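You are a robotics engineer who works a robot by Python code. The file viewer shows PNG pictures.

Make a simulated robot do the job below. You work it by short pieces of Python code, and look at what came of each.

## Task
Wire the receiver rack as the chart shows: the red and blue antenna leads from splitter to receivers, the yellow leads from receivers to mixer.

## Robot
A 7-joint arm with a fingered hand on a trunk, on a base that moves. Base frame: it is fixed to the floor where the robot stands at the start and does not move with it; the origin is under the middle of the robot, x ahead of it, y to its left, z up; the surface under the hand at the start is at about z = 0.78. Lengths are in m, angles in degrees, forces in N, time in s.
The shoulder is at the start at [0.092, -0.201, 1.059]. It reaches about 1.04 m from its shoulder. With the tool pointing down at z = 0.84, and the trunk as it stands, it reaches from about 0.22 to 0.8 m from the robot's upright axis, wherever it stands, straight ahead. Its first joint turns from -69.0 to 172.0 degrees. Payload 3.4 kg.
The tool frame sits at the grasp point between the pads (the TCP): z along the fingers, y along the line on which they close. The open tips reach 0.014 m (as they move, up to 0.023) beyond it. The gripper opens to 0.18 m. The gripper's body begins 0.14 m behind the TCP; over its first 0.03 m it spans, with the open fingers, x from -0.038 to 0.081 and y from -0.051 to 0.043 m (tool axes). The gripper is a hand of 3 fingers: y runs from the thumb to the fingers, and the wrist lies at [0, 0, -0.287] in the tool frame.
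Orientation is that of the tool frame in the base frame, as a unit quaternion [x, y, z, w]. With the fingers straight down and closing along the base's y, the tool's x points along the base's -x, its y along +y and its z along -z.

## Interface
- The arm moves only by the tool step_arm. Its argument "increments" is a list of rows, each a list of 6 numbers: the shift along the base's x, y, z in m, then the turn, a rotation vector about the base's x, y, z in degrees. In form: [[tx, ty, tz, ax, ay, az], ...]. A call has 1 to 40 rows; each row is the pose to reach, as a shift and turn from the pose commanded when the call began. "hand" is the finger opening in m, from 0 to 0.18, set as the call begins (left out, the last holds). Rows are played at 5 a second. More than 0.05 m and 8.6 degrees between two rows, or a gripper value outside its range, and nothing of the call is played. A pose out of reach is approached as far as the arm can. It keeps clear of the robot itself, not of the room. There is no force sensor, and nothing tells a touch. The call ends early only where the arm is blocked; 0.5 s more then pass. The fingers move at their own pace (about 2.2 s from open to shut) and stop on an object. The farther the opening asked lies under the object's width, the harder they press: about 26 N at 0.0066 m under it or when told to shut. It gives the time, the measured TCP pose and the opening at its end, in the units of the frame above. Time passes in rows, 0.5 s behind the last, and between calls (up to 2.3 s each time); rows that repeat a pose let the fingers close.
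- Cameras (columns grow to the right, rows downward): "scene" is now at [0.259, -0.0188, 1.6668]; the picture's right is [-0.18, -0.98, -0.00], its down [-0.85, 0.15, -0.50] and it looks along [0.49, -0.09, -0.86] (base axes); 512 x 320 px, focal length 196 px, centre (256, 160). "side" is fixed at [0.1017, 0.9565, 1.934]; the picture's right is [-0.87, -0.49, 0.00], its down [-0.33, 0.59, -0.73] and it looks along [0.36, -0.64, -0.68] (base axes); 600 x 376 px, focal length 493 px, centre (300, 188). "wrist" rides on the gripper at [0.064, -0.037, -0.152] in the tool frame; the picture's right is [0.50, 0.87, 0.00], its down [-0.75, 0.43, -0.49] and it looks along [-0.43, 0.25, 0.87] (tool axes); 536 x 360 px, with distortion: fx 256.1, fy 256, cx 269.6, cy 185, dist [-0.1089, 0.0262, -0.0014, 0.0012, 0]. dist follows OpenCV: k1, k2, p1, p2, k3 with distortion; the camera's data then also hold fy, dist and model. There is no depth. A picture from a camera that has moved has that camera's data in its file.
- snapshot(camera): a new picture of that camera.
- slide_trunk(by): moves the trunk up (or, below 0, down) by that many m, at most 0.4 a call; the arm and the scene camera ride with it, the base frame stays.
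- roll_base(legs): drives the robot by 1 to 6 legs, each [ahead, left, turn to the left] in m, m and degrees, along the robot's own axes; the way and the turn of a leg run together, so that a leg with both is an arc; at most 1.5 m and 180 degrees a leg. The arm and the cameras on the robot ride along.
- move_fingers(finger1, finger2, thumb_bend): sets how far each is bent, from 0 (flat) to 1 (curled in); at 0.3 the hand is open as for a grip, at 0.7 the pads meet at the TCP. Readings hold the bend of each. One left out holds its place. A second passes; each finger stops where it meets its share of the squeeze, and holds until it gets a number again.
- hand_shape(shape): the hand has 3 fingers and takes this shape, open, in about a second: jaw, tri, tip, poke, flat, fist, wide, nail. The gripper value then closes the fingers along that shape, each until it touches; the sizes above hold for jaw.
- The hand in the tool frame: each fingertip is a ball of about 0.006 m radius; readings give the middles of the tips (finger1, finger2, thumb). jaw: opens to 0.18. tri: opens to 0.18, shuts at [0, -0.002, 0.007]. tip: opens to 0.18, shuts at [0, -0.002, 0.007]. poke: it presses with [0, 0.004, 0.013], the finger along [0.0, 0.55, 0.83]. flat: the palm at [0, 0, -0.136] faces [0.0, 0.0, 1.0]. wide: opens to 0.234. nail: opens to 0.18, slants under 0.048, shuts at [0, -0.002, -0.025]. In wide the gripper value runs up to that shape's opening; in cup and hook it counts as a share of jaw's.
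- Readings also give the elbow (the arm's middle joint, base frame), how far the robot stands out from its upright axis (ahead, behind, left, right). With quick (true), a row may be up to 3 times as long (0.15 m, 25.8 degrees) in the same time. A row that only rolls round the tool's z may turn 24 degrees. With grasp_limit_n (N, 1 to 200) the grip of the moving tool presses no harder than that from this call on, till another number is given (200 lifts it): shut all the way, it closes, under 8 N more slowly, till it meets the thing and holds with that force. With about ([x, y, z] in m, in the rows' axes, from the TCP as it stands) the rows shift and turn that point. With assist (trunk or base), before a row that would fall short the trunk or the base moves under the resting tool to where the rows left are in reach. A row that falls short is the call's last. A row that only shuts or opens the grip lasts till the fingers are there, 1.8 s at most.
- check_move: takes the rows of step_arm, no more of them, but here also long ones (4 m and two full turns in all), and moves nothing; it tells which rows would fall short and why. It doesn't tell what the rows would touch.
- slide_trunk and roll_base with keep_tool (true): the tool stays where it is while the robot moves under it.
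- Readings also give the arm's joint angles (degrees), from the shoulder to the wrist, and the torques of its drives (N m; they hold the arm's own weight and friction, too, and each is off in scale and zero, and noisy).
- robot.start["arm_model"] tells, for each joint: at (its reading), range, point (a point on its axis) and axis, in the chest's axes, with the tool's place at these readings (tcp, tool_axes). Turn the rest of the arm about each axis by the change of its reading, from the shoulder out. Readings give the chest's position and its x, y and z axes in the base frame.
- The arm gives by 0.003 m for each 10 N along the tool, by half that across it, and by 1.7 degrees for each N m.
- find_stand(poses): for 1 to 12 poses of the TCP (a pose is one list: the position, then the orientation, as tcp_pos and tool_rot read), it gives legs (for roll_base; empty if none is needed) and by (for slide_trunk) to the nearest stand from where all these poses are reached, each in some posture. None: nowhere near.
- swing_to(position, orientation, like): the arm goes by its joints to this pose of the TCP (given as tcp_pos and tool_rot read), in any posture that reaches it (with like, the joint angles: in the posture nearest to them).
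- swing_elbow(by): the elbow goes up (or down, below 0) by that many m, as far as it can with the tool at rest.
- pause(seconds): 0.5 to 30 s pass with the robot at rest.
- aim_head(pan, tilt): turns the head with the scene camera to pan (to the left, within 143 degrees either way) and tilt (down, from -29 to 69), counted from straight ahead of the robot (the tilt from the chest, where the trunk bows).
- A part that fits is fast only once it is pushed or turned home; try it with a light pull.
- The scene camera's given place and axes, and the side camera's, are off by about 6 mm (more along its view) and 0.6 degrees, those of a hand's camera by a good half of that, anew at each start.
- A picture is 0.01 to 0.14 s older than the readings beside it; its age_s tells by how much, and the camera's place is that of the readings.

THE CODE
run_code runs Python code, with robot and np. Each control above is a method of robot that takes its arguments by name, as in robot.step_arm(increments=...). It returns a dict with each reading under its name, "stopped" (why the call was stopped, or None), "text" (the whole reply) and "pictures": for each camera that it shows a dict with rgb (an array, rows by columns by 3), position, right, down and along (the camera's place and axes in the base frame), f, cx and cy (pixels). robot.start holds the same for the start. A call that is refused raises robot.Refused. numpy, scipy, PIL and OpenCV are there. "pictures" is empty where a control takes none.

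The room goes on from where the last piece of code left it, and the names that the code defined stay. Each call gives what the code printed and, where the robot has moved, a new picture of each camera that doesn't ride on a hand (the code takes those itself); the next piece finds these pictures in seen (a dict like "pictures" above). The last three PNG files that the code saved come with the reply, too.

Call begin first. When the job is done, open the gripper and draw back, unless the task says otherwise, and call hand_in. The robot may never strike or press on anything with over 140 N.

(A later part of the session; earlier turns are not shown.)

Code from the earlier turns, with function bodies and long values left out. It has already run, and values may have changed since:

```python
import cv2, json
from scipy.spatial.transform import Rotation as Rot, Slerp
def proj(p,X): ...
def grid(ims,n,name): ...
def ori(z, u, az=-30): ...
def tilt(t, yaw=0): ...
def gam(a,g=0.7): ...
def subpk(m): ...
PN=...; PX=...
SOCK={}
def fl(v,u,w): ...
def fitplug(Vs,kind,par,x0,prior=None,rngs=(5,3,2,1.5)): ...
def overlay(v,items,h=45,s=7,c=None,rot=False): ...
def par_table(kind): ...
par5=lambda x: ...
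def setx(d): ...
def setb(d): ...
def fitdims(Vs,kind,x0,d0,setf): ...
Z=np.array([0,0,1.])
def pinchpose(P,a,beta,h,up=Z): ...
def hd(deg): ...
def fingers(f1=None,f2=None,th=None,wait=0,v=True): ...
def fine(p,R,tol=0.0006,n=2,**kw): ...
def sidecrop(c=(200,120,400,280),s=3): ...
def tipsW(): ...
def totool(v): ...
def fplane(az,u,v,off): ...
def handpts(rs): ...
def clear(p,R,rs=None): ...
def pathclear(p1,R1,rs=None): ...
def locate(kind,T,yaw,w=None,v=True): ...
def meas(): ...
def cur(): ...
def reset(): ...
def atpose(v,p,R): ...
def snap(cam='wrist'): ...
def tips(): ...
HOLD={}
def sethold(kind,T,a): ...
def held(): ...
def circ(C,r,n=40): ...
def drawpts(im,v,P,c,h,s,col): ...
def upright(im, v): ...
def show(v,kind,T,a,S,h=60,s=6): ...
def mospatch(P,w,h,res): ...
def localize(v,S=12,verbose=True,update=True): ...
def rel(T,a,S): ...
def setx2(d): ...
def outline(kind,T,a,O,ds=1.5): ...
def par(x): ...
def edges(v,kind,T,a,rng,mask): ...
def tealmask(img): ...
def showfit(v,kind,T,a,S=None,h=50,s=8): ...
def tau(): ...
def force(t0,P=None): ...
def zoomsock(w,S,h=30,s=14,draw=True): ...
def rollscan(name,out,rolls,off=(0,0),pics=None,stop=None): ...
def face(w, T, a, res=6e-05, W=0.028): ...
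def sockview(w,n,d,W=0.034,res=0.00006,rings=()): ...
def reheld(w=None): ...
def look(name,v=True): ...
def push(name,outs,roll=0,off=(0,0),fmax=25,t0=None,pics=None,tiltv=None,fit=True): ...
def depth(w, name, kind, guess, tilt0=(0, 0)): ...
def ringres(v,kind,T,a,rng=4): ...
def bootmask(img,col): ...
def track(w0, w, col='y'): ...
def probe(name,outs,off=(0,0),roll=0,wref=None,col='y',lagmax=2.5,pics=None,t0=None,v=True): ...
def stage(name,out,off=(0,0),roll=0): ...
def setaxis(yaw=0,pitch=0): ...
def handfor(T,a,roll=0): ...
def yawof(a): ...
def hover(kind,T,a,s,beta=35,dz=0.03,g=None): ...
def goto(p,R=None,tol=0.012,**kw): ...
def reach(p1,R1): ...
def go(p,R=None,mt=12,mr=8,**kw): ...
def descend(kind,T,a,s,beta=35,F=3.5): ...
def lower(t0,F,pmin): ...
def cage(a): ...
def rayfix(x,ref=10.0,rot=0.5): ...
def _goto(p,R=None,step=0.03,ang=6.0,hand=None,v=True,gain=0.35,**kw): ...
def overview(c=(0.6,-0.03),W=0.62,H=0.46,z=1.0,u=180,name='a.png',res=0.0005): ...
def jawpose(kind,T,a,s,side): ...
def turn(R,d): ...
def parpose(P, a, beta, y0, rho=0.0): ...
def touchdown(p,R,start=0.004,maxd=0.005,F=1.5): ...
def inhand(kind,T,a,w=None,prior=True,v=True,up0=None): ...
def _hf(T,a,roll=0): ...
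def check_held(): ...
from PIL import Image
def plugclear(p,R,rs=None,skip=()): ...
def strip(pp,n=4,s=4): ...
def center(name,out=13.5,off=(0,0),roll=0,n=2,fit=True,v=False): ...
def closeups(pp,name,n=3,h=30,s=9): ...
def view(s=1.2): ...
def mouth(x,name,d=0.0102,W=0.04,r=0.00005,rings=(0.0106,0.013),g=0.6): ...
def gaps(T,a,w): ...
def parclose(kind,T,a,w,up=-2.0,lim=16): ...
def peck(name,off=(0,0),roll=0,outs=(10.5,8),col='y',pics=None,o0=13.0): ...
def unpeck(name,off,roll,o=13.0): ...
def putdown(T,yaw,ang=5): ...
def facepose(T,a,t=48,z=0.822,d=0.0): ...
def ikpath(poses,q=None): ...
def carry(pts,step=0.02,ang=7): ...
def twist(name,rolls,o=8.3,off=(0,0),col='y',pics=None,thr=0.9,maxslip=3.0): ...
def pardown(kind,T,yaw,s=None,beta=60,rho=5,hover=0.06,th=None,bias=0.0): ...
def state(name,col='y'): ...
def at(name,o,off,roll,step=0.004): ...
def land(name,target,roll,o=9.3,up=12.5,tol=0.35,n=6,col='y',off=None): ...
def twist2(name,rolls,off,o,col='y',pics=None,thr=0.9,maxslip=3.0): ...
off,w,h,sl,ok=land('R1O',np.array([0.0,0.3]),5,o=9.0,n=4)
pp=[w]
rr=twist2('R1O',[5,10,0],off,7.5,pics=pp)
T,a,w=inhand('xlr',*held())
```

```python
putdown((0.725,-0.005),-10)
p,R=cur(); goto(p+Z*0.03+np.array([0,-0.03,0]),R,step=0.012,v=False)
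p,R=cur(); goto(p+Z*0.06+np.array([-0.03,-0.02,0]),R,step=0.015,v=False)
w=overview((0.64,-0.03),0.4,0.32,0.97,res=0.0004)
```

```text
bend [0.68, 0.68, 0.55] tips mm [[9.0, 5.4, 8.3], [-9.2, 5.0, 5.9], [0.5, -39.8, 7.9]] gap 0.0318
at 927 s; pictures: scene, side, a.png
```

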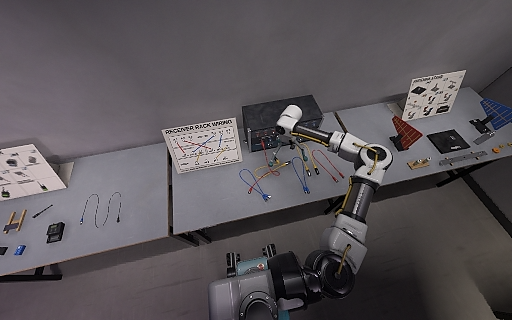

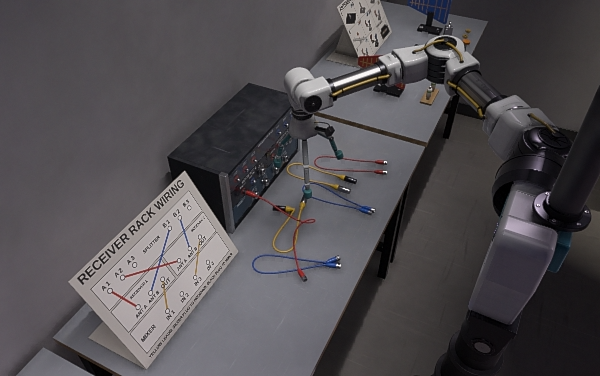

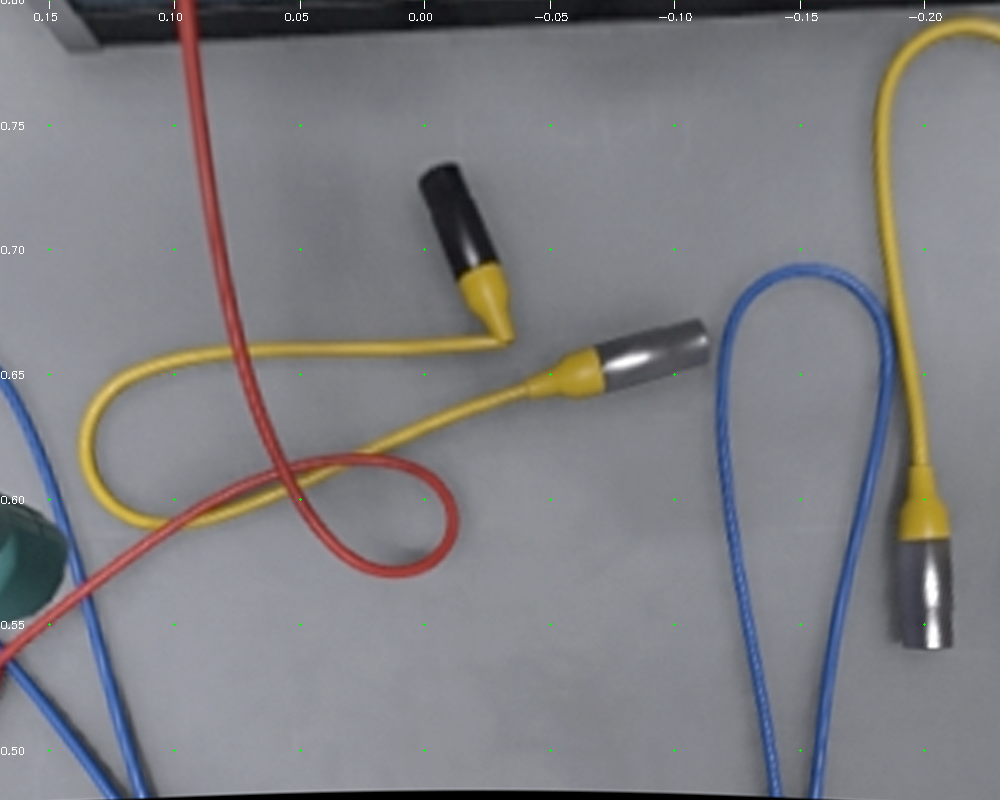

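```python
T,a,w=locate('xlr',(0.663,-0.112),-78,w); TS,aS=T.copy(),a.copy()
TB,aB,_=locate('xlr',(0.732,-0.006),20,w)
fingers(0.47,0.47,0.47,wait=0.5)
def seeface(T,a,t=70,z=0.835,d=0.045,daz=0):
    u=hd(yawof(a)+daz); R=ori(tilt(t,yawof(u)+180),u); p=np.array([T[0],T[1],z])+u*d; return p,R
pf,Rf=seeface(T,a,daz=-10); print(clear(pf,Rf),ikpath([(pf+Z*0.1,ori([0,0,-1],hd(230))),(pf+Z*0.05,Rf),(pf,Rf)]))
go(pf+Z*0.1+[-0.03,0,0],ori([0,0,-1],hd(230)),v=False); go(pf+Z*0.05,Rf,v=False); go(pf,Rf,v=False,step=0.015)
w=snap(); T,a,w=locate('xlr',T,yawof(a),w)
f1=face(w,T,a); grid([f1,cv2.resize(gam(upright(overlay(w,[],30,8,c=proj(w,T)),w),0.6),f1.shape[:2])],2,'a.png')
```

```text
xlr tip [ 0.6629 -0.11    0.7895] yaw -74.0 e 0.26
xlr tip [ 0.728  -0.0062  0.7895] yaw 21.4 e 0.26
bend [0.47, 0.47, 0.47] tips mm [[50.5, 29.3, 7.0], [-51.3, 29.0, 7.0], [-0.6, -58.1, 6.4]] gap 0.086 
{'table': (np.float64(32.4), 0), 'rack': (np.float64(62.5), 28), 'chart': np.float64(307.9)} [([93.0, 50.0, -105.0, 79.0, 94.0, -77.0, -81.0], np.float64(0.0)), ([82.0, 48.0, -95.0, 58.0, 112.0, -77.0, -150.0], np.float64(0.0001)), ([78.0, 45.0, -95.0, 52.0, 112.0, -74.0, -154.0], np.float64(0.0001))]
xlr tip [ 0.6634 -0.1107  0.7895] yaw -74.8 e 0.19
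at 935 s; pictures: scene, side, a.png
```

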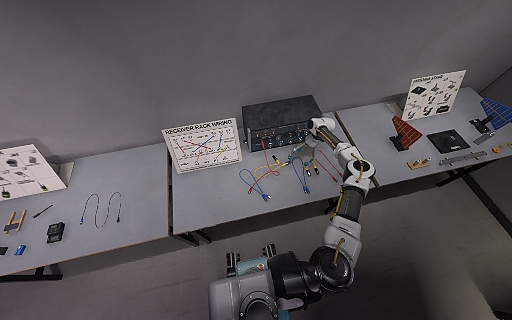

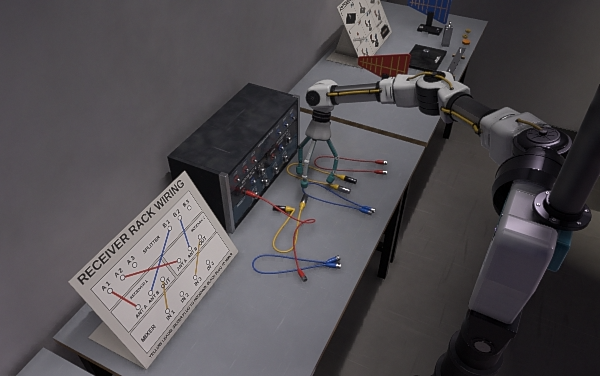

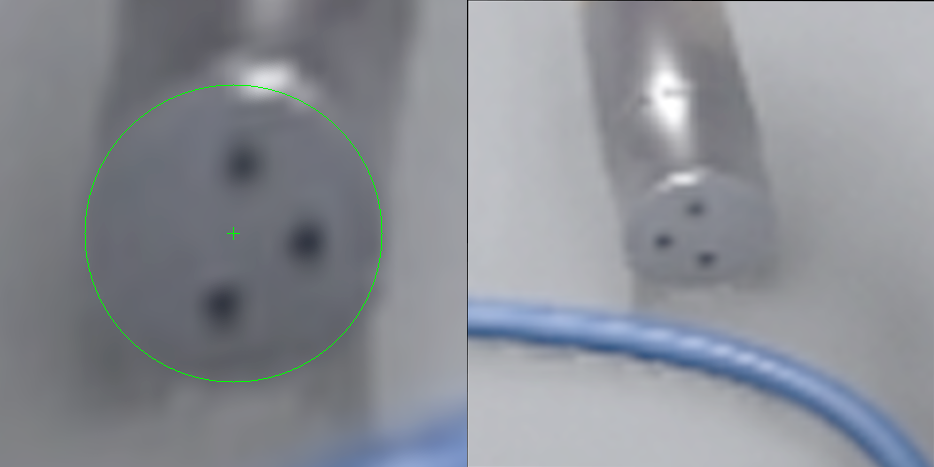

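```python
TS,aS=T.copy(),a.copy()
p,R=cur(); go(p+Z*0.08,R,v=False)
fingers(0.705,0.705,0.575,wait=0.5)
go(np.array([0.62,-0.10,0.93]),ori([0,0,-1],hd(215)),v=False); go(np.array([0.63,-0.08,0.92]),ori([0,0,-1],hd(150)),v=False)
T,a,w=pardown('xlr',TS,yawof(aS),beta=63,s=0.033,rho=8,hover=0.09)
Image.fromarray(showfit(w,'xlr',T,a,None,70,5)).save('b.png')
```

```text
bend [0.7, 0.7, 0.57] tips mm [[5.5, 3.8, 8.2], [-5.7, 2.7, 8.0], [0.7, -36.6, 7.7]] gap 0.0251 
bend [0.7, 0.7, 0.57] tips mm [[5.5, 3.8, 8.2], [-5.7, 2.7, 8.0], [0.7, -36.6, 7.7]] gap 0.0251 
xlr tip [ 0.6652 -0.109   0.7895] yaw -74.8 e 0.27
xlr tip [ 0.6644 -0.1086  0.7895] yaw -74.8 e 0.25
touch at dz 0.0 F -4.4 [False False  True] [[6.0, 2.5, 8.3], [-5.7, 2.7, 8.0], [-0.1, -35.2, 6.7]]
xlr tip [ 0.6647 -0.1086  0.7895] yaw -74.8 e 0.22
tips rel. plug (s,right,up): [[37.9, -17.5, 0.1], [27.6, -17.0, 5.6], [32.3, 21.6, -2.7]]
at 954 s; pictures: scene, side, b.png
```

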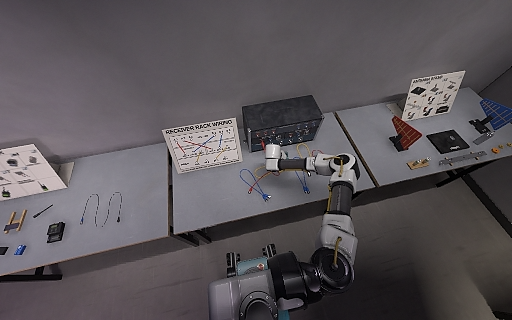

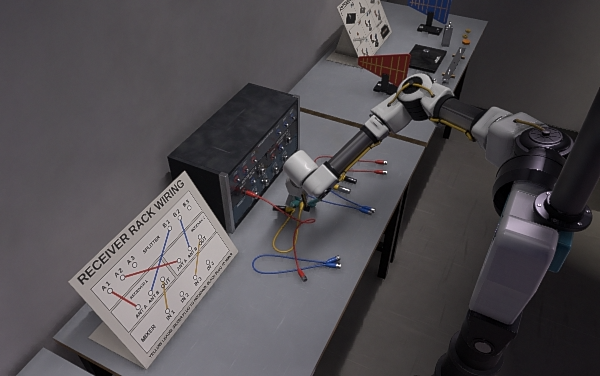

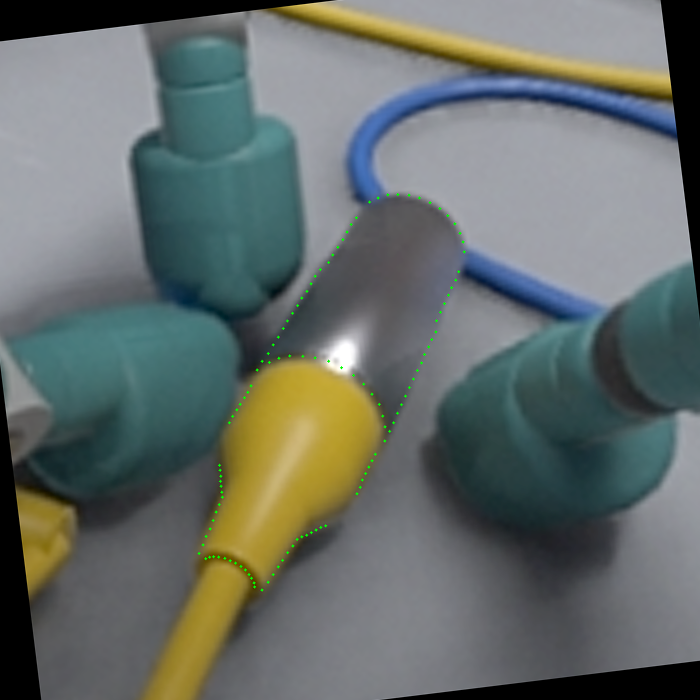

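```python
T,a,w=parclose('xlr',T,a,w,up=-0.8,lim=16)
carry([((0.645,-0.05,0.83),-70),((0.63,-0.06,0.85),-35),((0.60,-0.06,0.865),2.6)])
T,a,w=inhand('xlr',*held()); sethold('xlr',T,a); print((HOLD['T']*1000).round(1),HOLD['a'].round(3),tips()); wclean=w
w=stage('R1O',40,(0,0),25); w=stage('R1O',14,(0,0.3),25); w=stage('R1O',13,(0,0.3),25)
off,w,h,sl,ok=land('R1O',np.array([0.0,0.2]),25,o=9.3,n=4); pp=[w]
rr=twist2('R1O',list(range(25,-26,-6)),off,8.3,pics=pp); print(rr,tips())
if rr[0]!='in': at('R1O',14,off,rr[1])
grid([mouth(x,'R1O',r=0.00011) for x in pp],5,'a.png')
```

```text
tips rel. plug (s,right,up): [[37.9, -17.5, 0.1], [27.6, -17.0, 5.6], [32.3, 21.6, -2.7]]
shift right 2.1 up 0.7
xlr tip [ 0.6653 -0.1093  0.7895] yaw -74.7 e 0.28
tips rel. plug (s,right,up): [[38.7, -15.3, 0.5], [28.4, -14.7, 6.0], [33.9, 22.2, -0.6]]
[[4.2, 0.9, 8.0], [-4.0, 0.6, 6.6], [0.1, -25.0, 6.5]]
xlr tip [ 0.6663 -0.1089  0.7895] yaw -75.0 e 0.22
moved right -1.2
tips rel. plug (s,right,up): [[37.2, -12.3, 1.3], [30.5, -11.3, 6.2], [34.1, 13.8, 0.9]]
plug tip [ 0.6651 -0.1078  0.806 ] yaw -74.8 pitch 0.0 | grip s 31.9 lat -0.0 up -1.4 e 0.24
hold table [-29.1 -11.6  24.5] [-0.891 -0.005  0.454]
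hold fit   [-28.2 -11.7  22.5] [-0.891 -0.001  0.454] [[4.2, 0.9, 8.0], [-4.0, 0.6, 6.6], [-1.0, -24.0, 6.3]]
plug tip [ 0.6726 -0.0589  0.8677] yaw -0.7 pitch 4.0 | grip s 31.8 lat -0.2 up -0.9 e 0.23
[-29.8 -13.1  19.9] [-0.923 -0.048  0.382] [[2.8, 0.3, 8.3], [-4.0, 0.6, 6.6], [-1.0, -24.0, 6.3]]
land off [0.  0.2] hand [10.4  0.2  0.1] slip [ 0.9 -1.3]
roll 25 out 11.5 hand [10.1  0.3  0.2] slip [ 1.4 -1.1]
roll 19 out 11.1 hand [ 9.8  0.1 -0.4] slip [ 1.2 -1.4]
roll 13 out 10.9 hand [ 9.9  0.  -0.2] slip [ 0.9 -1.3]
roll 7 out 10.9 hand [10.   0.1  0.3] slip [ 0.9 -1.2]
roll 1 out 11.0 hand [9.9 0.4 0.3] slip [ 1.1 -1.4]
roll -5 out 10.8 hand [10.   0.2  0.5] slip [ 0.8 -1.4]
roll -11 out 11.2 hand [10.   0.3  0.7] slip [ 1.1 -1.4]
roll -17 out 11.2 hand [9.8 0.2 0.4] slip [ 1.4 -1.4]
roll -23 out 10.8 hand [9.6 0.4 0.5] slip [ 1.2 -1.8]
('no', -23) [[3.5, 0.6, 8.3], [-2.8, 1.7, 6.3], [-1.0, -24.0, 6.3]]
at 978 s; pictures: scene, side, a.png
```

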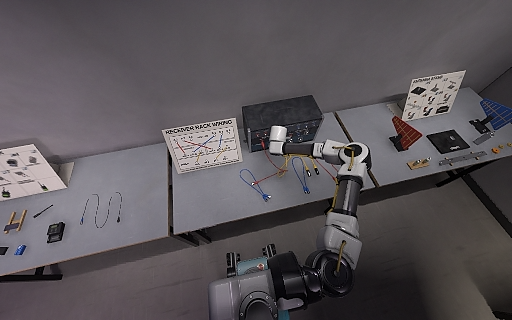

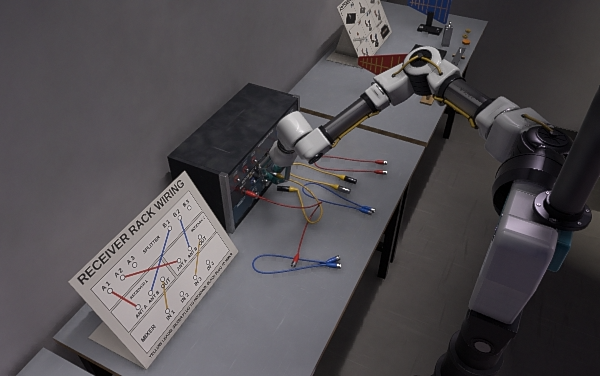

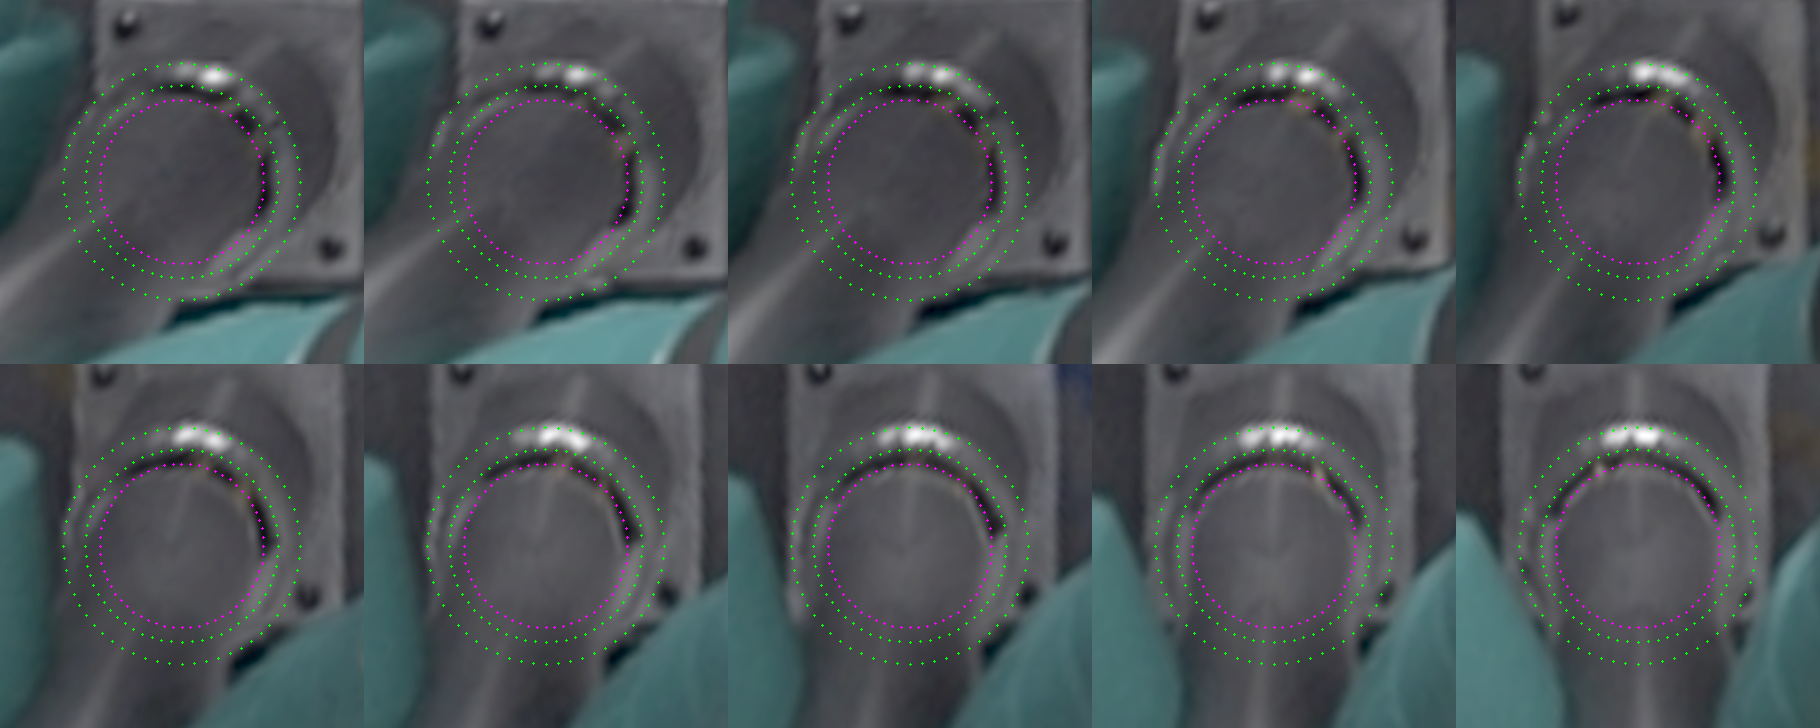

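```python
w=stage('R1O',45,(0,0),-25)
T,a,w=inhand('xlr',*held()); sethold('xlr',T,a); print((HOLD['T']*1000).round(1),HOLD['a'].round(3),tips()); wclean=w
Image.fromarray(showfit(w,'xlr',T,a,None,60,6)).save('b.png')
rs_=list(range(-30,-111,-10)); ps=[handfor(SOCK['R1O']-PN*0.006,PN,r) for r in rs_]
for r_,ps_,q_ in zip(rs_,ps,ikpath(ps)): print(r_,clear(*ps_),plugclear(*ps_),q_)
```

```text
plug tip [ 0.7512 -0.0501  0.8895] yaw 4.1 pitch 1.0 | grip s 32.2 lat -0.0 up -1.7 e 0.26
[-29.9 -12.2  20. ] [-0.933 -0.025  0.359] [[2.9, 0.9, 8.4], [-2.8, 1.7, 6.3], [-1.0, -24.0, 6.3]]
-30 {'table': (np.float64(94.0), 1), 'rack': (np.float64(16.1), 14), 'chart': np.float64(190.9)} {'R1A': (np.float64(57.6), 15)} ([93.0, 33.0, -123.0, 87.0, 61.0, -64.0, -29.0], np.float64(0.0))
-40 {'table': (np.float64(91.3), 1), 'rack': (np.float64(16.1), 14), 'chart': np.float64(178.6)} {'R1A': (np.float64(46.3), 16)} ([92.0, 28.0, -127.0, 85.0, 57.0, -71.0, -26.0], np.float64(0.0))
-50 {'table': (np.float64(88.4), 2), 'rack': (np.float64(16.1), 14), 'chart': np.float64(158.4)} {'R1A': (np.float64(31.4), 17)} ([91.0, 22.0, -130.0, 82.0, 55.0, -77.0, -25.0], np.float64(0.0))
-60 {'table': (np.float64(85.7), 2), 'rack': (np.float64(16.1), 14), 'chart': np.float64(138.4)} {'R1A': (np.float64(15.0), 17)} ([88.0, 16.0, -134.0, 76.0, 54.0, -83.0, -25.0], np.float64(0.0))
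-70 {'table': (np.float64(83.3), 2), 'rack': (np.float64(16.1), 14), 'chart': np.float64(120.2)} {'R1A': (np.float64(0.9), 17)} ([84.0, 10.0, -138.0, 69.0, 53.0, -88.0, -26.0], np.float64(0.0))
-80 {'table': (np.float64(81.3), 2), 'rack': (np.float64(16.1), 14), 'chart': np.float64(104.1)} {'R1A': (np.float64(-15.1), 18)} ([79.0, 4.0, -143.0, 60.0, 53.0, -92.0, -29.0], np.float64(0.0))
-90 {'table': (np.float64(70.2), 36), 'rack': (np.float64(16.1), 14), 'chart': np.float64(82.2)} {'R1A': (np.float64(1.5), 19)} ([72.0, -0.0, -145.0, 47.0, 49.0, -95.0, -34.0], np.float64(0.0001))
-100 {'table': (np.float64(20.6), 37), 'rack': (np.float64(16.1), 14), 'chart': np.float64(58.0)} {'R1A': (np.float64(18.6), 19)} ([58.0, -8.0, -145.0, 20.0, 46.0, -92.0, -45.0], np.float64(0.0433))
-110 {'table': (np.float64(-35.5), 37), 'rack': (np.float64(16.1), 14), 'chart': np.float64(34.2)} {'R1A': (np.float64(20.4), 30)} ([59.0, -8.0, -145.0, 25.0, 54.0, -98.0, -42.0], np.float64(0.1445))
at 980 s; pictures: scene, side, b.png
```

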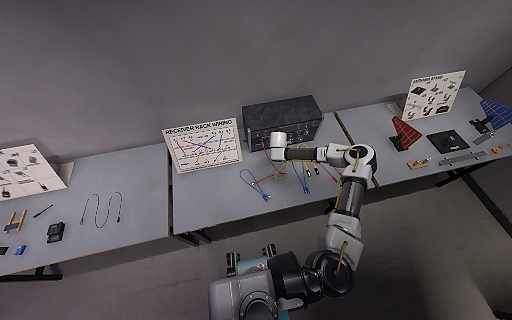

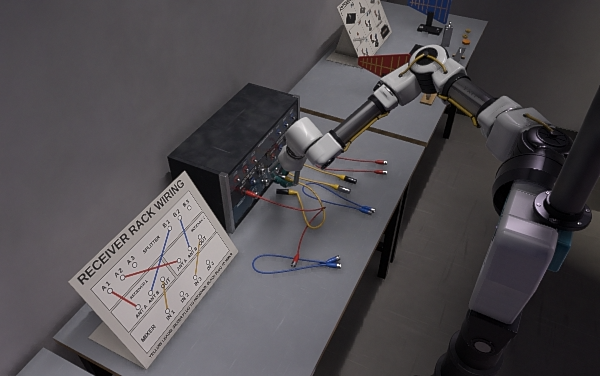

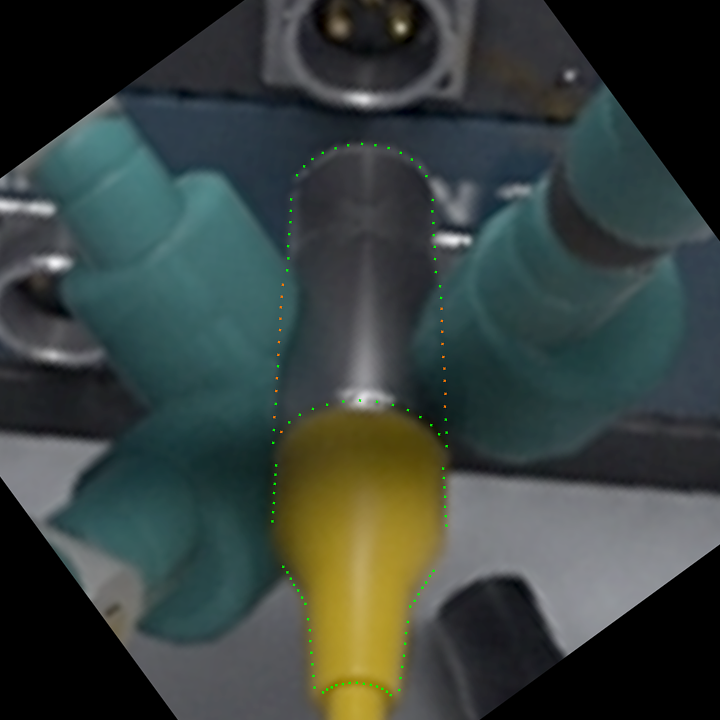

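```python
roll=-25
w=stage('R1O',14,(0,0),roll); w=stage('R1O',13,(0,0),roll); pp=[]
for off in [(0,0),(3,0),(0,0),(-3,0),(0,0),(0,3)]:
    at('R1O',12.5,off,roll); t0=tau(); s=''
    for o in (10.3,8.8):
        at('R1O',o,off,roll); F=force(t0,held()[0]); w,h,sl=state('R1O')
        s+=' | F %.1f hand %s slip %s out %.1f'%(F[0],h.round(1),sl.round(1),h[0]+sl[0])
    print(off,s); pp.append(w); at('R1O',12.5,off,roll)
grid([mouth(x,'R1O',r=0.00011) for x in pp],3,'a.png')
```

```text
(0, 0)  | F -0.3 hand [10.8  0.6 -0.3] slip [ 0.4 -0.1] out 11.2 | F 1.6 hand [10.1  0.9  0.3] slip [ 0.5 -0.2] out 10.6
(3, 0)  | F -0.6 hand [11.2  4.3  0.3] slip [ 0.2 -0.2] out 11.4 | F 1.9 hand [9.9 3.6 0.1] slip [ 0.6 -0.1] out 10.5
(0, 0)  | F 0.1 hand [11.   1.3 -0.1] slip [ 0.4 -0.1] out 11.5 | F 1.5 hand [10.1  1.3  0.4] slip [ 0.5 -0.2] out 10.7
(-3, 0)  | F 1.1 hand [11.1 -2.1 -0. ] slip [ 0.5 -0.2] out 11.5 | F 2.5 hand [10.1 -2.1  0.3] slip [ 0.6 -0.2] out 10.7
(0, 0)  | F -0.4 hand [11.   1.3  0.1] slip [ 0.5 -0.1] out 11.5 | F 1.0 hand [10.1  1.4  0.5] slip [ 0.5 -0.1] out 10.7
(0, 3)  | F 1.3 hand [10.5  0.9  3.4] slip [ 0.5 -0.1] out 11.0 | F 4.2 hand [10.   1.   2.9] slip [ 1.1 -0.3] out 11.1
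at 997 s; pictures: scene, side, a.png
```

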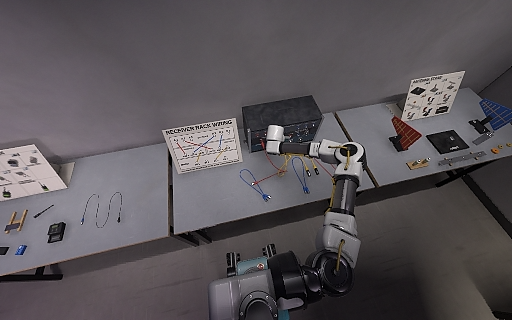

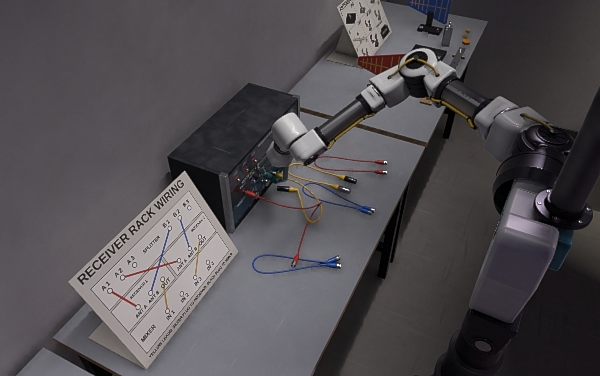

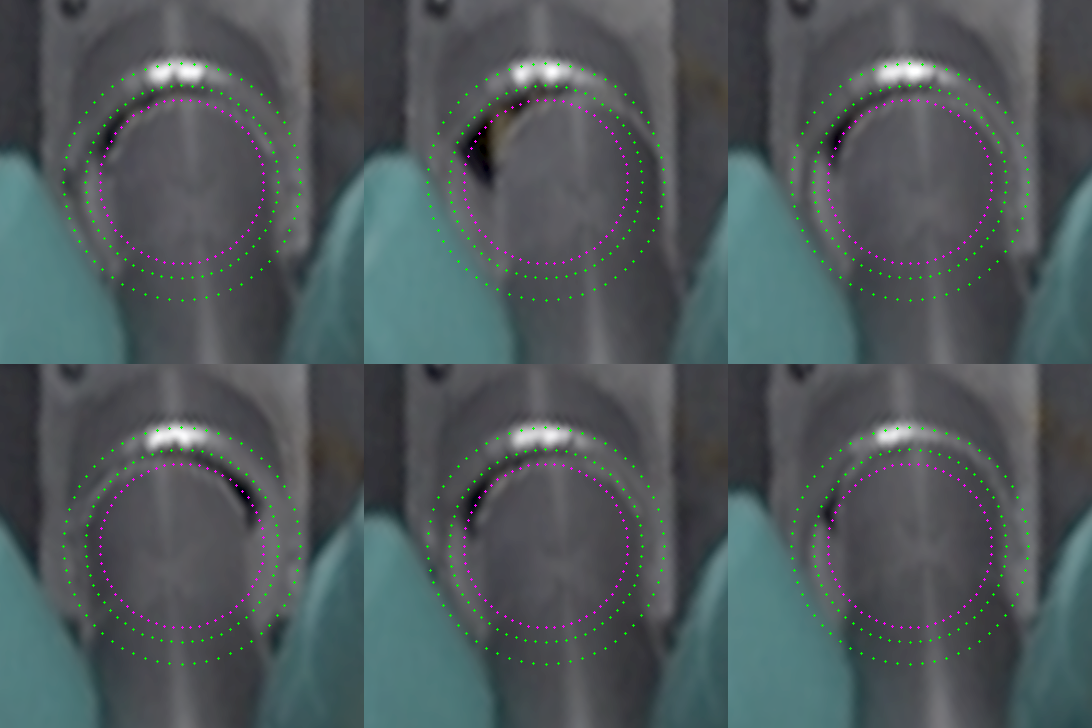

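```python
def attilt(name,o,off,roll,yaw=0,pitch=0,step=0.004):
    a=Rot.from_rotvec(Z*np.radians(yaw)).apply(Rot.from_rotvec(PX*np.radians(pitch)).apply(PN))
    p,R=handfor(SOCK[name]+PX*off[0]/1000+Z*off[1]/1000-PN*o/1000,a,roll); return goto(p,R,step=step,ang=4,v=False,gain=0.0)
pp=[]; roll=-25
# yaw +12: nose points left, so the right edge of the face leads
for off in [(-4.5,0),(4,0)]:
    attilt('R1O',15,off,roll,12); attilt('R1O',14,off,roll,12); t0=tau()
    for o in (12.5,11.2,10,8.8):
        attilt('R1O',o,off,roll,12); F=force(t0,held()[0]); w,h,sl=state('R1O')
        print(off,o,'F %.1f hand %s slip %s out %.1f'%(F[0],h.round(1),sl.round(1),h[0]+sl[0]))
        if F[0]>3: break
    pp.append(w); attilt('R1O',15,off,roll,12)
grid([mouth(x,'R1O',r=0.00008) for x in pp],2,'a.png')
```

```text
(-4.5, 0) 12.5 F 0.8 hand [12.5 -3.9  0.2] slip [ 0.1 -0.1] out 12.6
(-4.5, 0) 11.2 F 0.3 hand [11.3 -4.   0.5] slip [ 0.1 -0.1] out 11.4
(-4.5, 0) 10 F 0.5 hand [10.5 -3.8 -0.2] slip [ 0.5 -0. ] out 11.1
(-4.5, 0) 8.8 F 3.0 hand [10.3 -3.6 -0. ] slip [ 0.7 -0.1] out 11.0
(4, 0) 12.5 F 1.6 hand [12.9  4.1  0.5] slip [0.1 0. ] out 13.0
(4, 0) 11.2 F 1.2 hand [11.8  4.2  0.3] slip [0.2 0.1] out 12.0
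(4, 0) 10 F 2.2 hand [11.5  4.4 -0. ] slip [0.9 0.1] out 12.4
(4, 0) 8.8 F 5.8 hand [11.3  4.3  0.2] slip [0.7 0.2] out 12.0
at 1007 s; pictures: scene, side, a.png
```

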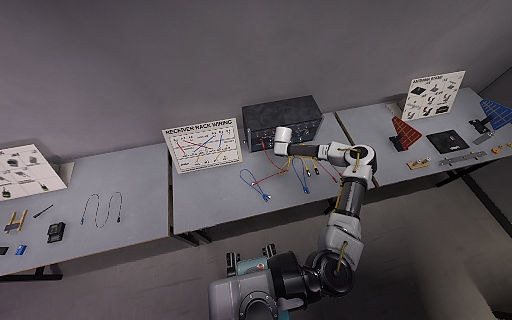

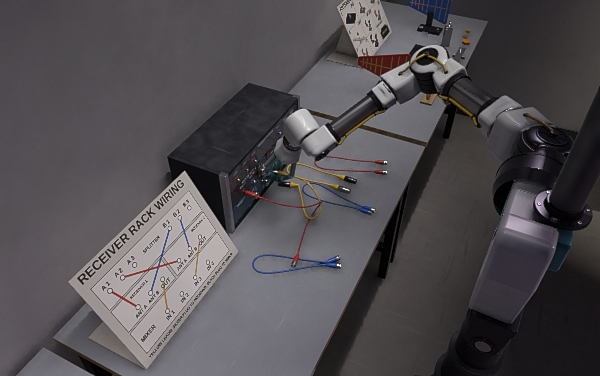

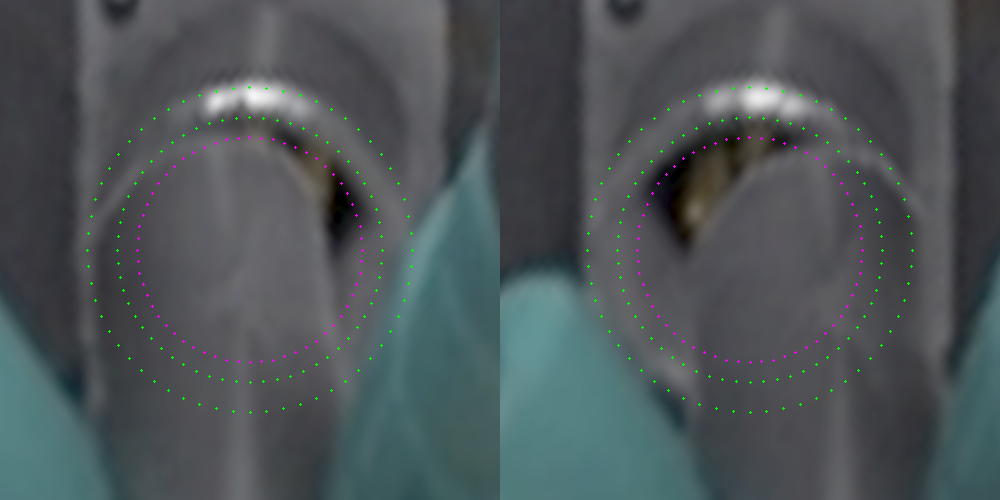

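```python
pp=[]; roll=-25
attilt('R1O',14,(-4,0),roll,12); attilt('R1O',12.5,(-4,0),roll,12); t0=tau()
seq=[(9.5,-4,12),(8.7,-2.5,12),(8,-1,12),(7,0.5,12),(6.5,1.5,12),(6.5,1.5,9),(6,1.5,6),(5.5,1.2,3),(5,0.8,0)]
for o,x,yw in seq:
    attilt('R1O',o,(x,0),roll,yw); F=force(t0,held()[0]); w,h,sl=state('R1O'); pp.append(w)
    print((o,x,yw),'F %s hand %s slip %s out %.1f'%(F.round(1),h.round(1),sl.round(1),h[0]+sl[0]))
    if not np.abs(sl).max()<3: break
grid([mouth(x,'R1O',r=0.00011) for x in pp],5,'a.png')
```

```text
(9.5, -4, 12) F [ 1.2 -0.1 -0.1] hand [10.6 -3.6  0.3] slip [ 0.9 -0.1] out 11.5
(8.7, -2.5, 12) F [ 3.4  0.4 -0.2] hand [10.3 -2.7  0.5] slip [ 0.7 -0.5] out 11.0
(8, -1, 12) F [4.5 0.4 0.4] hand [ 9.7 -1.5  0. ] slip [ 1.4 -1. ] out 11.1
(7, 0.5, 12) F [5.2 1.3 0.1] hand [ 9.   0.2 -0.4] slip [ 1.4 -2. ] out 10.4
(6.5, 1.5, 12) F [4.2 0.5 0.8] hand [ 8.5  1.1 -0.8] slip [ 1.5 -2.4] out 10.0
(6.5, 1.5, 9) F [3.2 0.6 1.5] hand [ 8.5  1.1 -0.6] slip [ 1.7 -2.5] out 10.2
(6, 1.5, 6) F [5.8 0.7 1.2] hand [ 7.9  2.  -1.2] slip [ 2.2 -3.1] out 10.1
at 1014 s; pictures: scene, side, a.png
```

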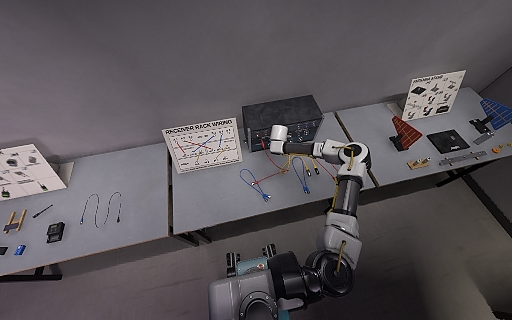

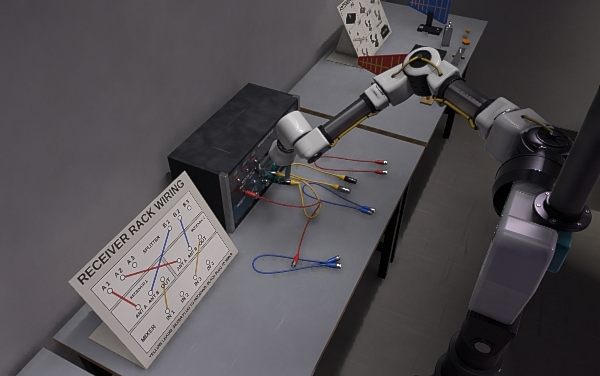

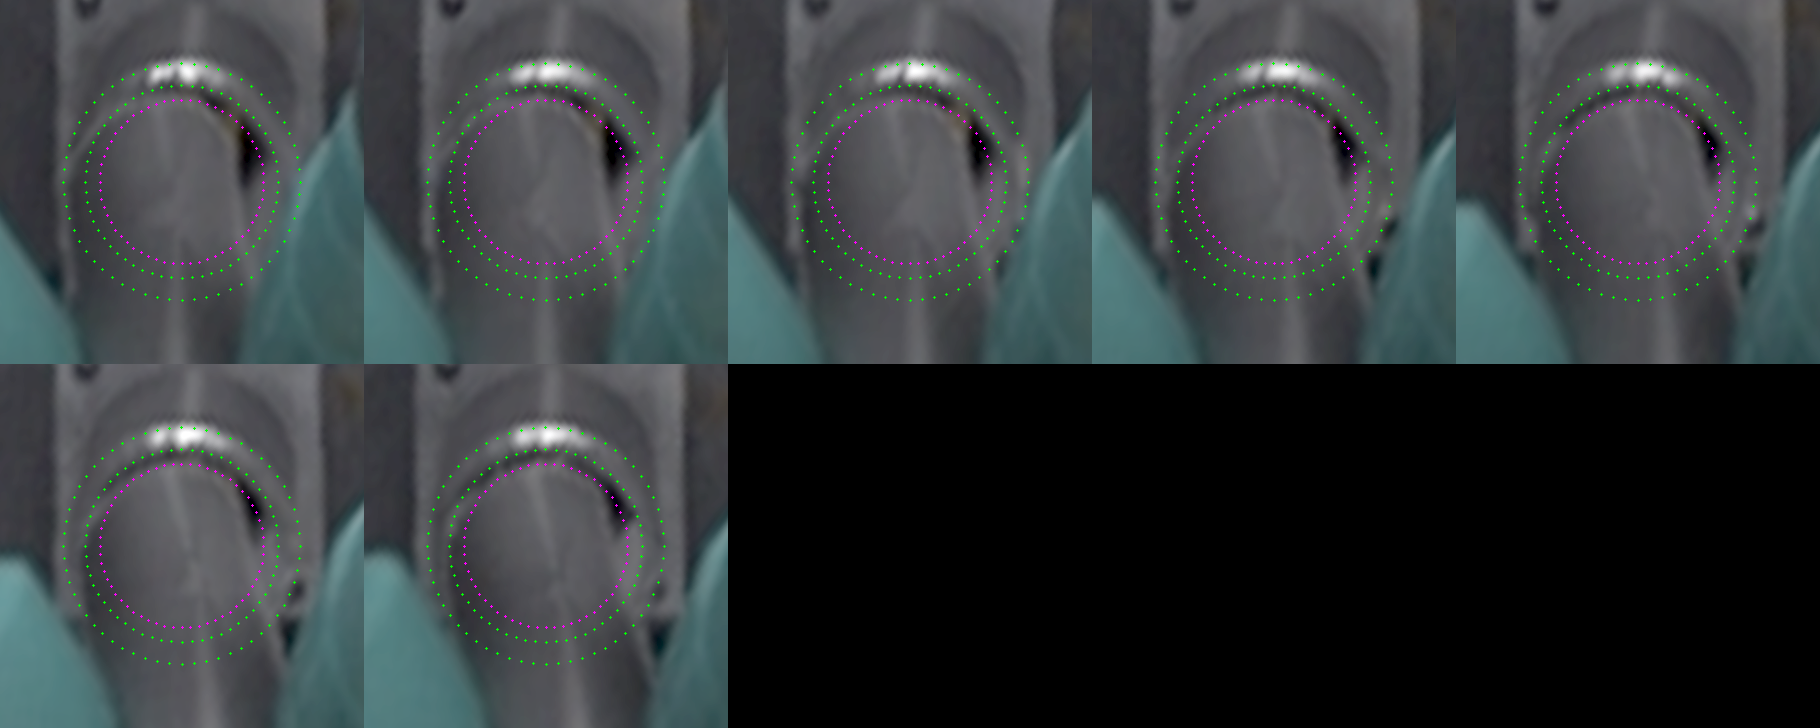

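```python
w=localize(snap(),update=False,verbose=False,S=20)
T0=w['tcp']+w['R'].apply(HOLD['T']); a0=w['R'].apply(HOLD['a'])
T,a,w=inhand('xlr',SOCK['R1O']-PN*0.010-PX*0.0005,hd(2.6+13),w=w); print(rel(T,a,SOCK['R1O']),tips())
Td,ad,s=depth(w,'R1O','xlr',9.5,(13,0)); print(s)
grid([showfit(w,'xlr',T,a,SOCK['R1O'],55,7),showfit(w,'xlr',Td,ad,SOCK['R1O'],55,7)],2,'a.png')
```

```text
plug tip [ 0.7887 -0.0463  0.8884] yaw 16.5 pitch 5.9 | grip s 32.8 lat -0.6 up -4.2 e 0.27
out 8.4 right -2.1 up -0.8 | yaw 13.9 pitch 5.9 [[4.6, 0.6, 8.2], [-1.4, 2.6, 6.9], [-1.0, -24.0, 6.3]]
depth-fit out 8.2 yaw 13.4 pitch 7.0 e 0.35
at 1014 s; pictures: a.png
```

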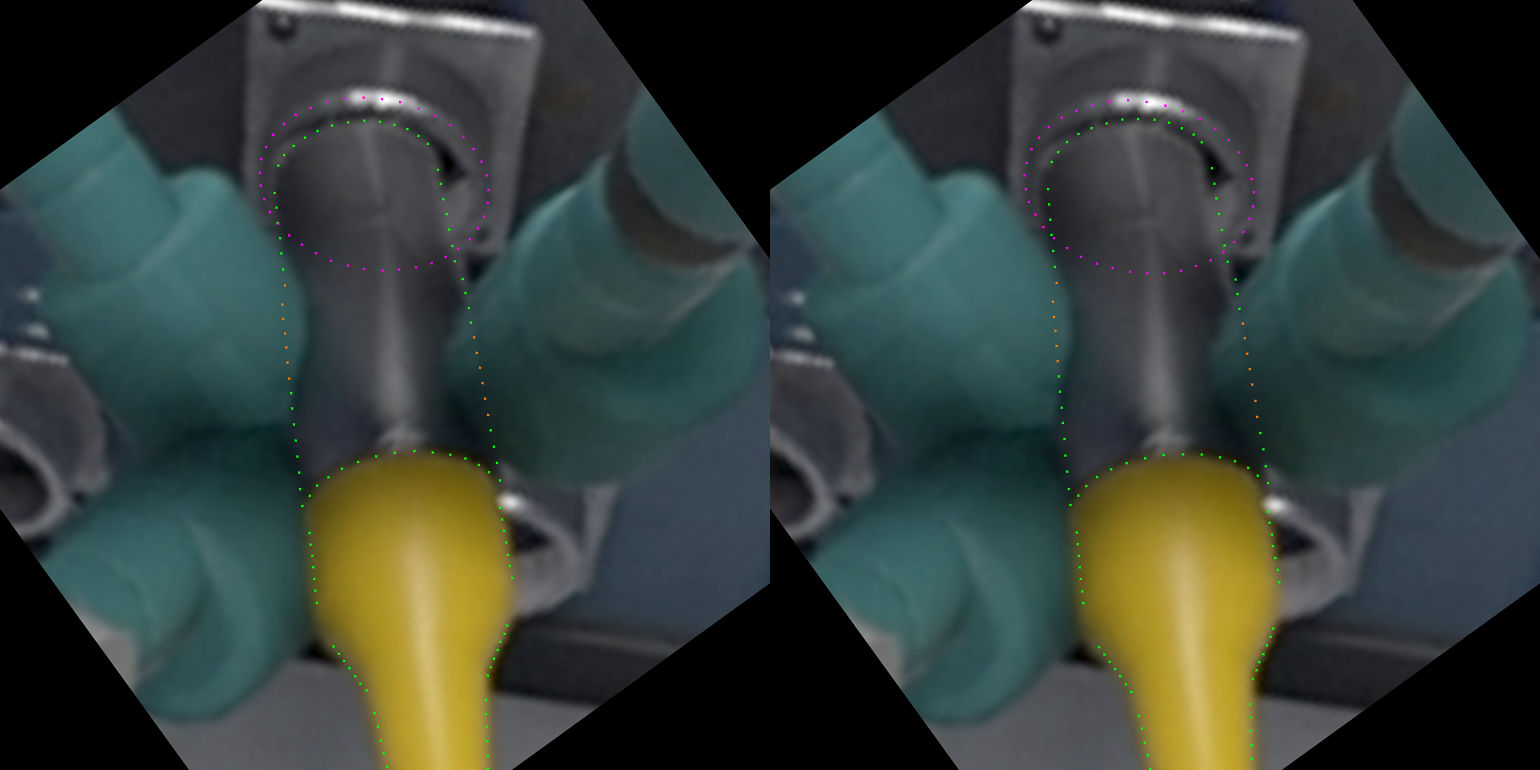

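```python
HOLD['T']=w['R'].inv().apply(T-w['tcp']); HOLD['a']=w['R'].inv().apply(a); wclean=w
# present roll in the new hold
R_=cur()[1]; best=min(np.arange(-45,0,0.5),key=lambda r:(handfor(T,a,r)[1]*R_.inv()).magnitude()); print('roll',best); roll=best
pp=[]
seq=[(7.0,-1.2,12,5),(7.0,-0.5,9,4),(6.8,0,6,2.5),(6.5,0.3,3,1),(6.0,0.3,0,0),(4.5,0.3,0,0)]
for o,x,yw,pt in seq:
    attilt('R1O',o,(x,-0.6),roll,yw,pt); F=force(t0,held()[0]); w,h,sl=state('R1O'); pp.append(w)
    print((o,x,yw,pt),'F %s hand %s slip %s out %.1f'%(F.round(1),h.round(1),sl.round(1),h[0]+sl[0]))
    if not np.abs(sl).max()<3: break
grid([mouth(x,'R1O',r=0.00009) for x in pp],3,'a.png'); print(tips())
```

```text
roll -24.5
(7.0, -1.2, 12, 5) F [2.7 1.  1.5] hand [ 8.7 -1.6 -1. ] slip [-0.1 -0.2] out 8.6
(7.0, -0.5, 9, 4) F [3.9 1.4 0.8] hand [ 8.8 -0.8 -0.5] slip [-0.7 -0.4] out 8.1
(6.8, 0, 6, 2.5) F [4.4 1.4 1.5] hand [ 8.6 -0.  -1. ] slip [-0.2 -0.9] out 8.4
(6.5, 0.3, 3, 1) F [5.5 1.2 1.7] hand [ 8.5  0.2 -1.9] slip [ 0.4 -1. ] out 9.0
(6.0, 0.3, 0, 0) F [6.  1.5 2. ] hand [ 8.7  0.7 -1.7] slip [ 0.8 -1.4] out 9.4
(4.5, 0.3, 0, 0) F [7.3 1.6 2.1] hand [ 8.4  0.8 -1.7] slip [ 0.6 -1.4] out 9.0
[[6.0, 0.4, 8.3], [0.2, 1.5, 6.6], [-1.0, -24.0, 6.3]]
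at 1018 s; pictures: scene, side, a.png
```

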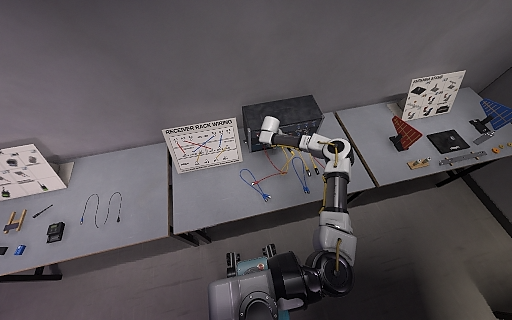

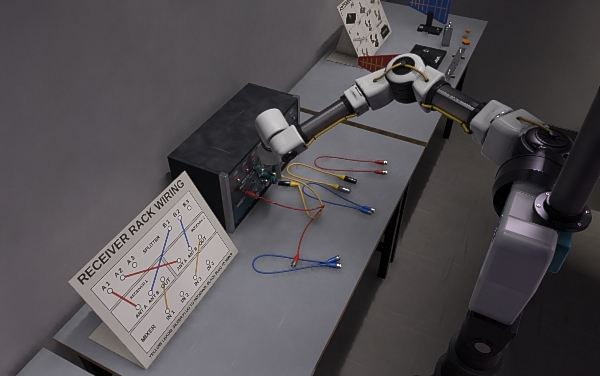

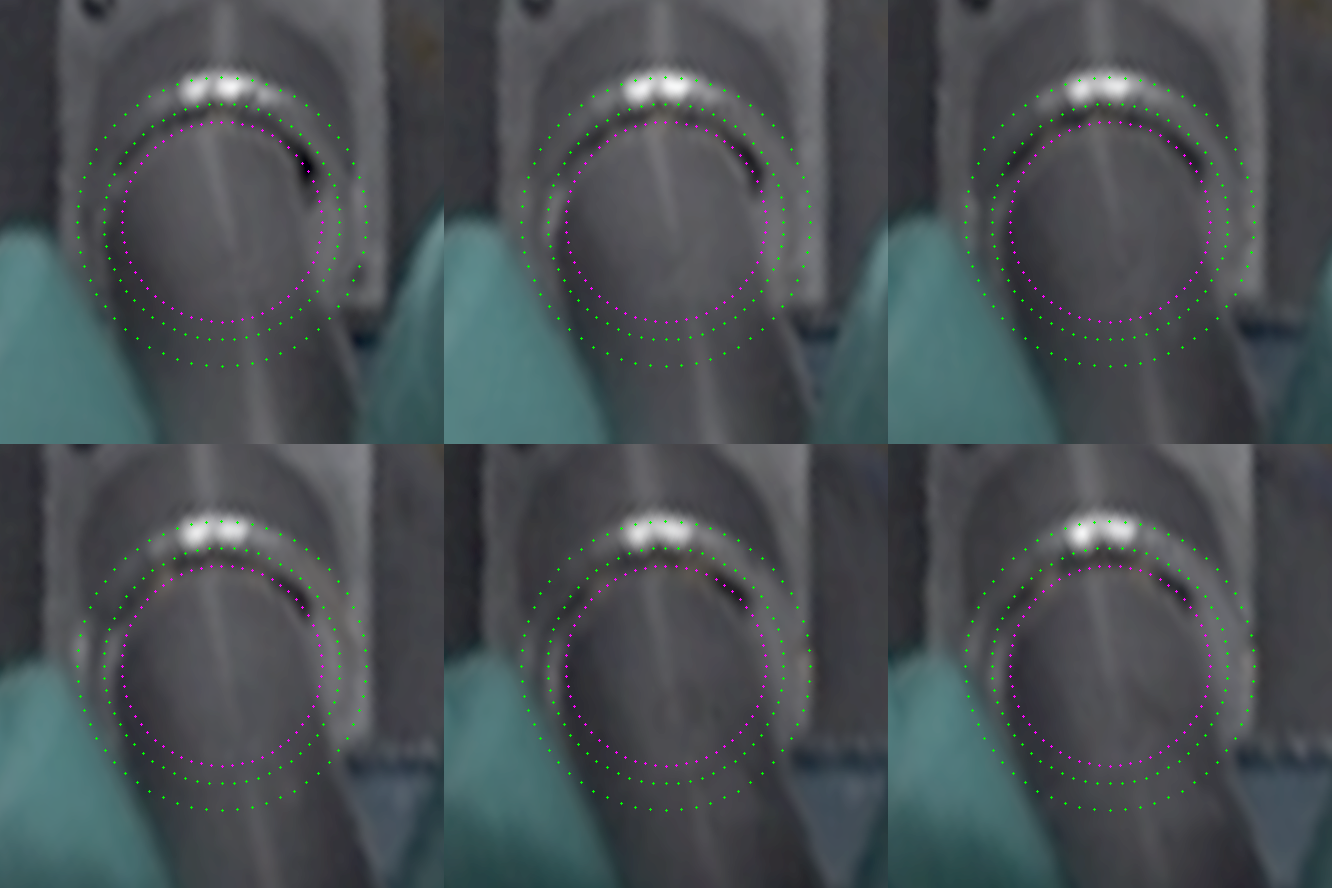

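```python
attilt('R1O',14,(0,0),roll,0,0); w=stage('R1O',40,(0,0),-22)
T,a,w=inhand('xlr',*held()); sethold('xlr',T,a); T,a,w=inhand('xlr',*held()); sethold('xlr',T,a); print((HOLD['T']*1000).round(1),HOLD['a'].round(3),tips()); wclean=w
grid([showfit(w,'xlr',T,a,None,60,6),cv2.resize(sidecrop((220,140,390,290),4),(720,720))],2,'a.png')
```

```text
plug tip [ 0.7591 -0.0518  0.8869] yaw 2.2 pitch -1.9 | grip s 35.1 lat -0.9 up -5.9 e 0.27
plug tip [ 0.7587 -0.0518  0.8874] yaw 2.1 pitch -2.2 | grip s 34.7 lat -0.7 up -5.2 e 0.28
[-31.   -8.5  21.3] [-0.96   0.078  0.268] [[6.5, 0.9, 8.3], [-0.8, 1.1, 7.0], [-1.0, -24.0, 6.3]]
at 1021 s; pictures: scene, side, a.png
```

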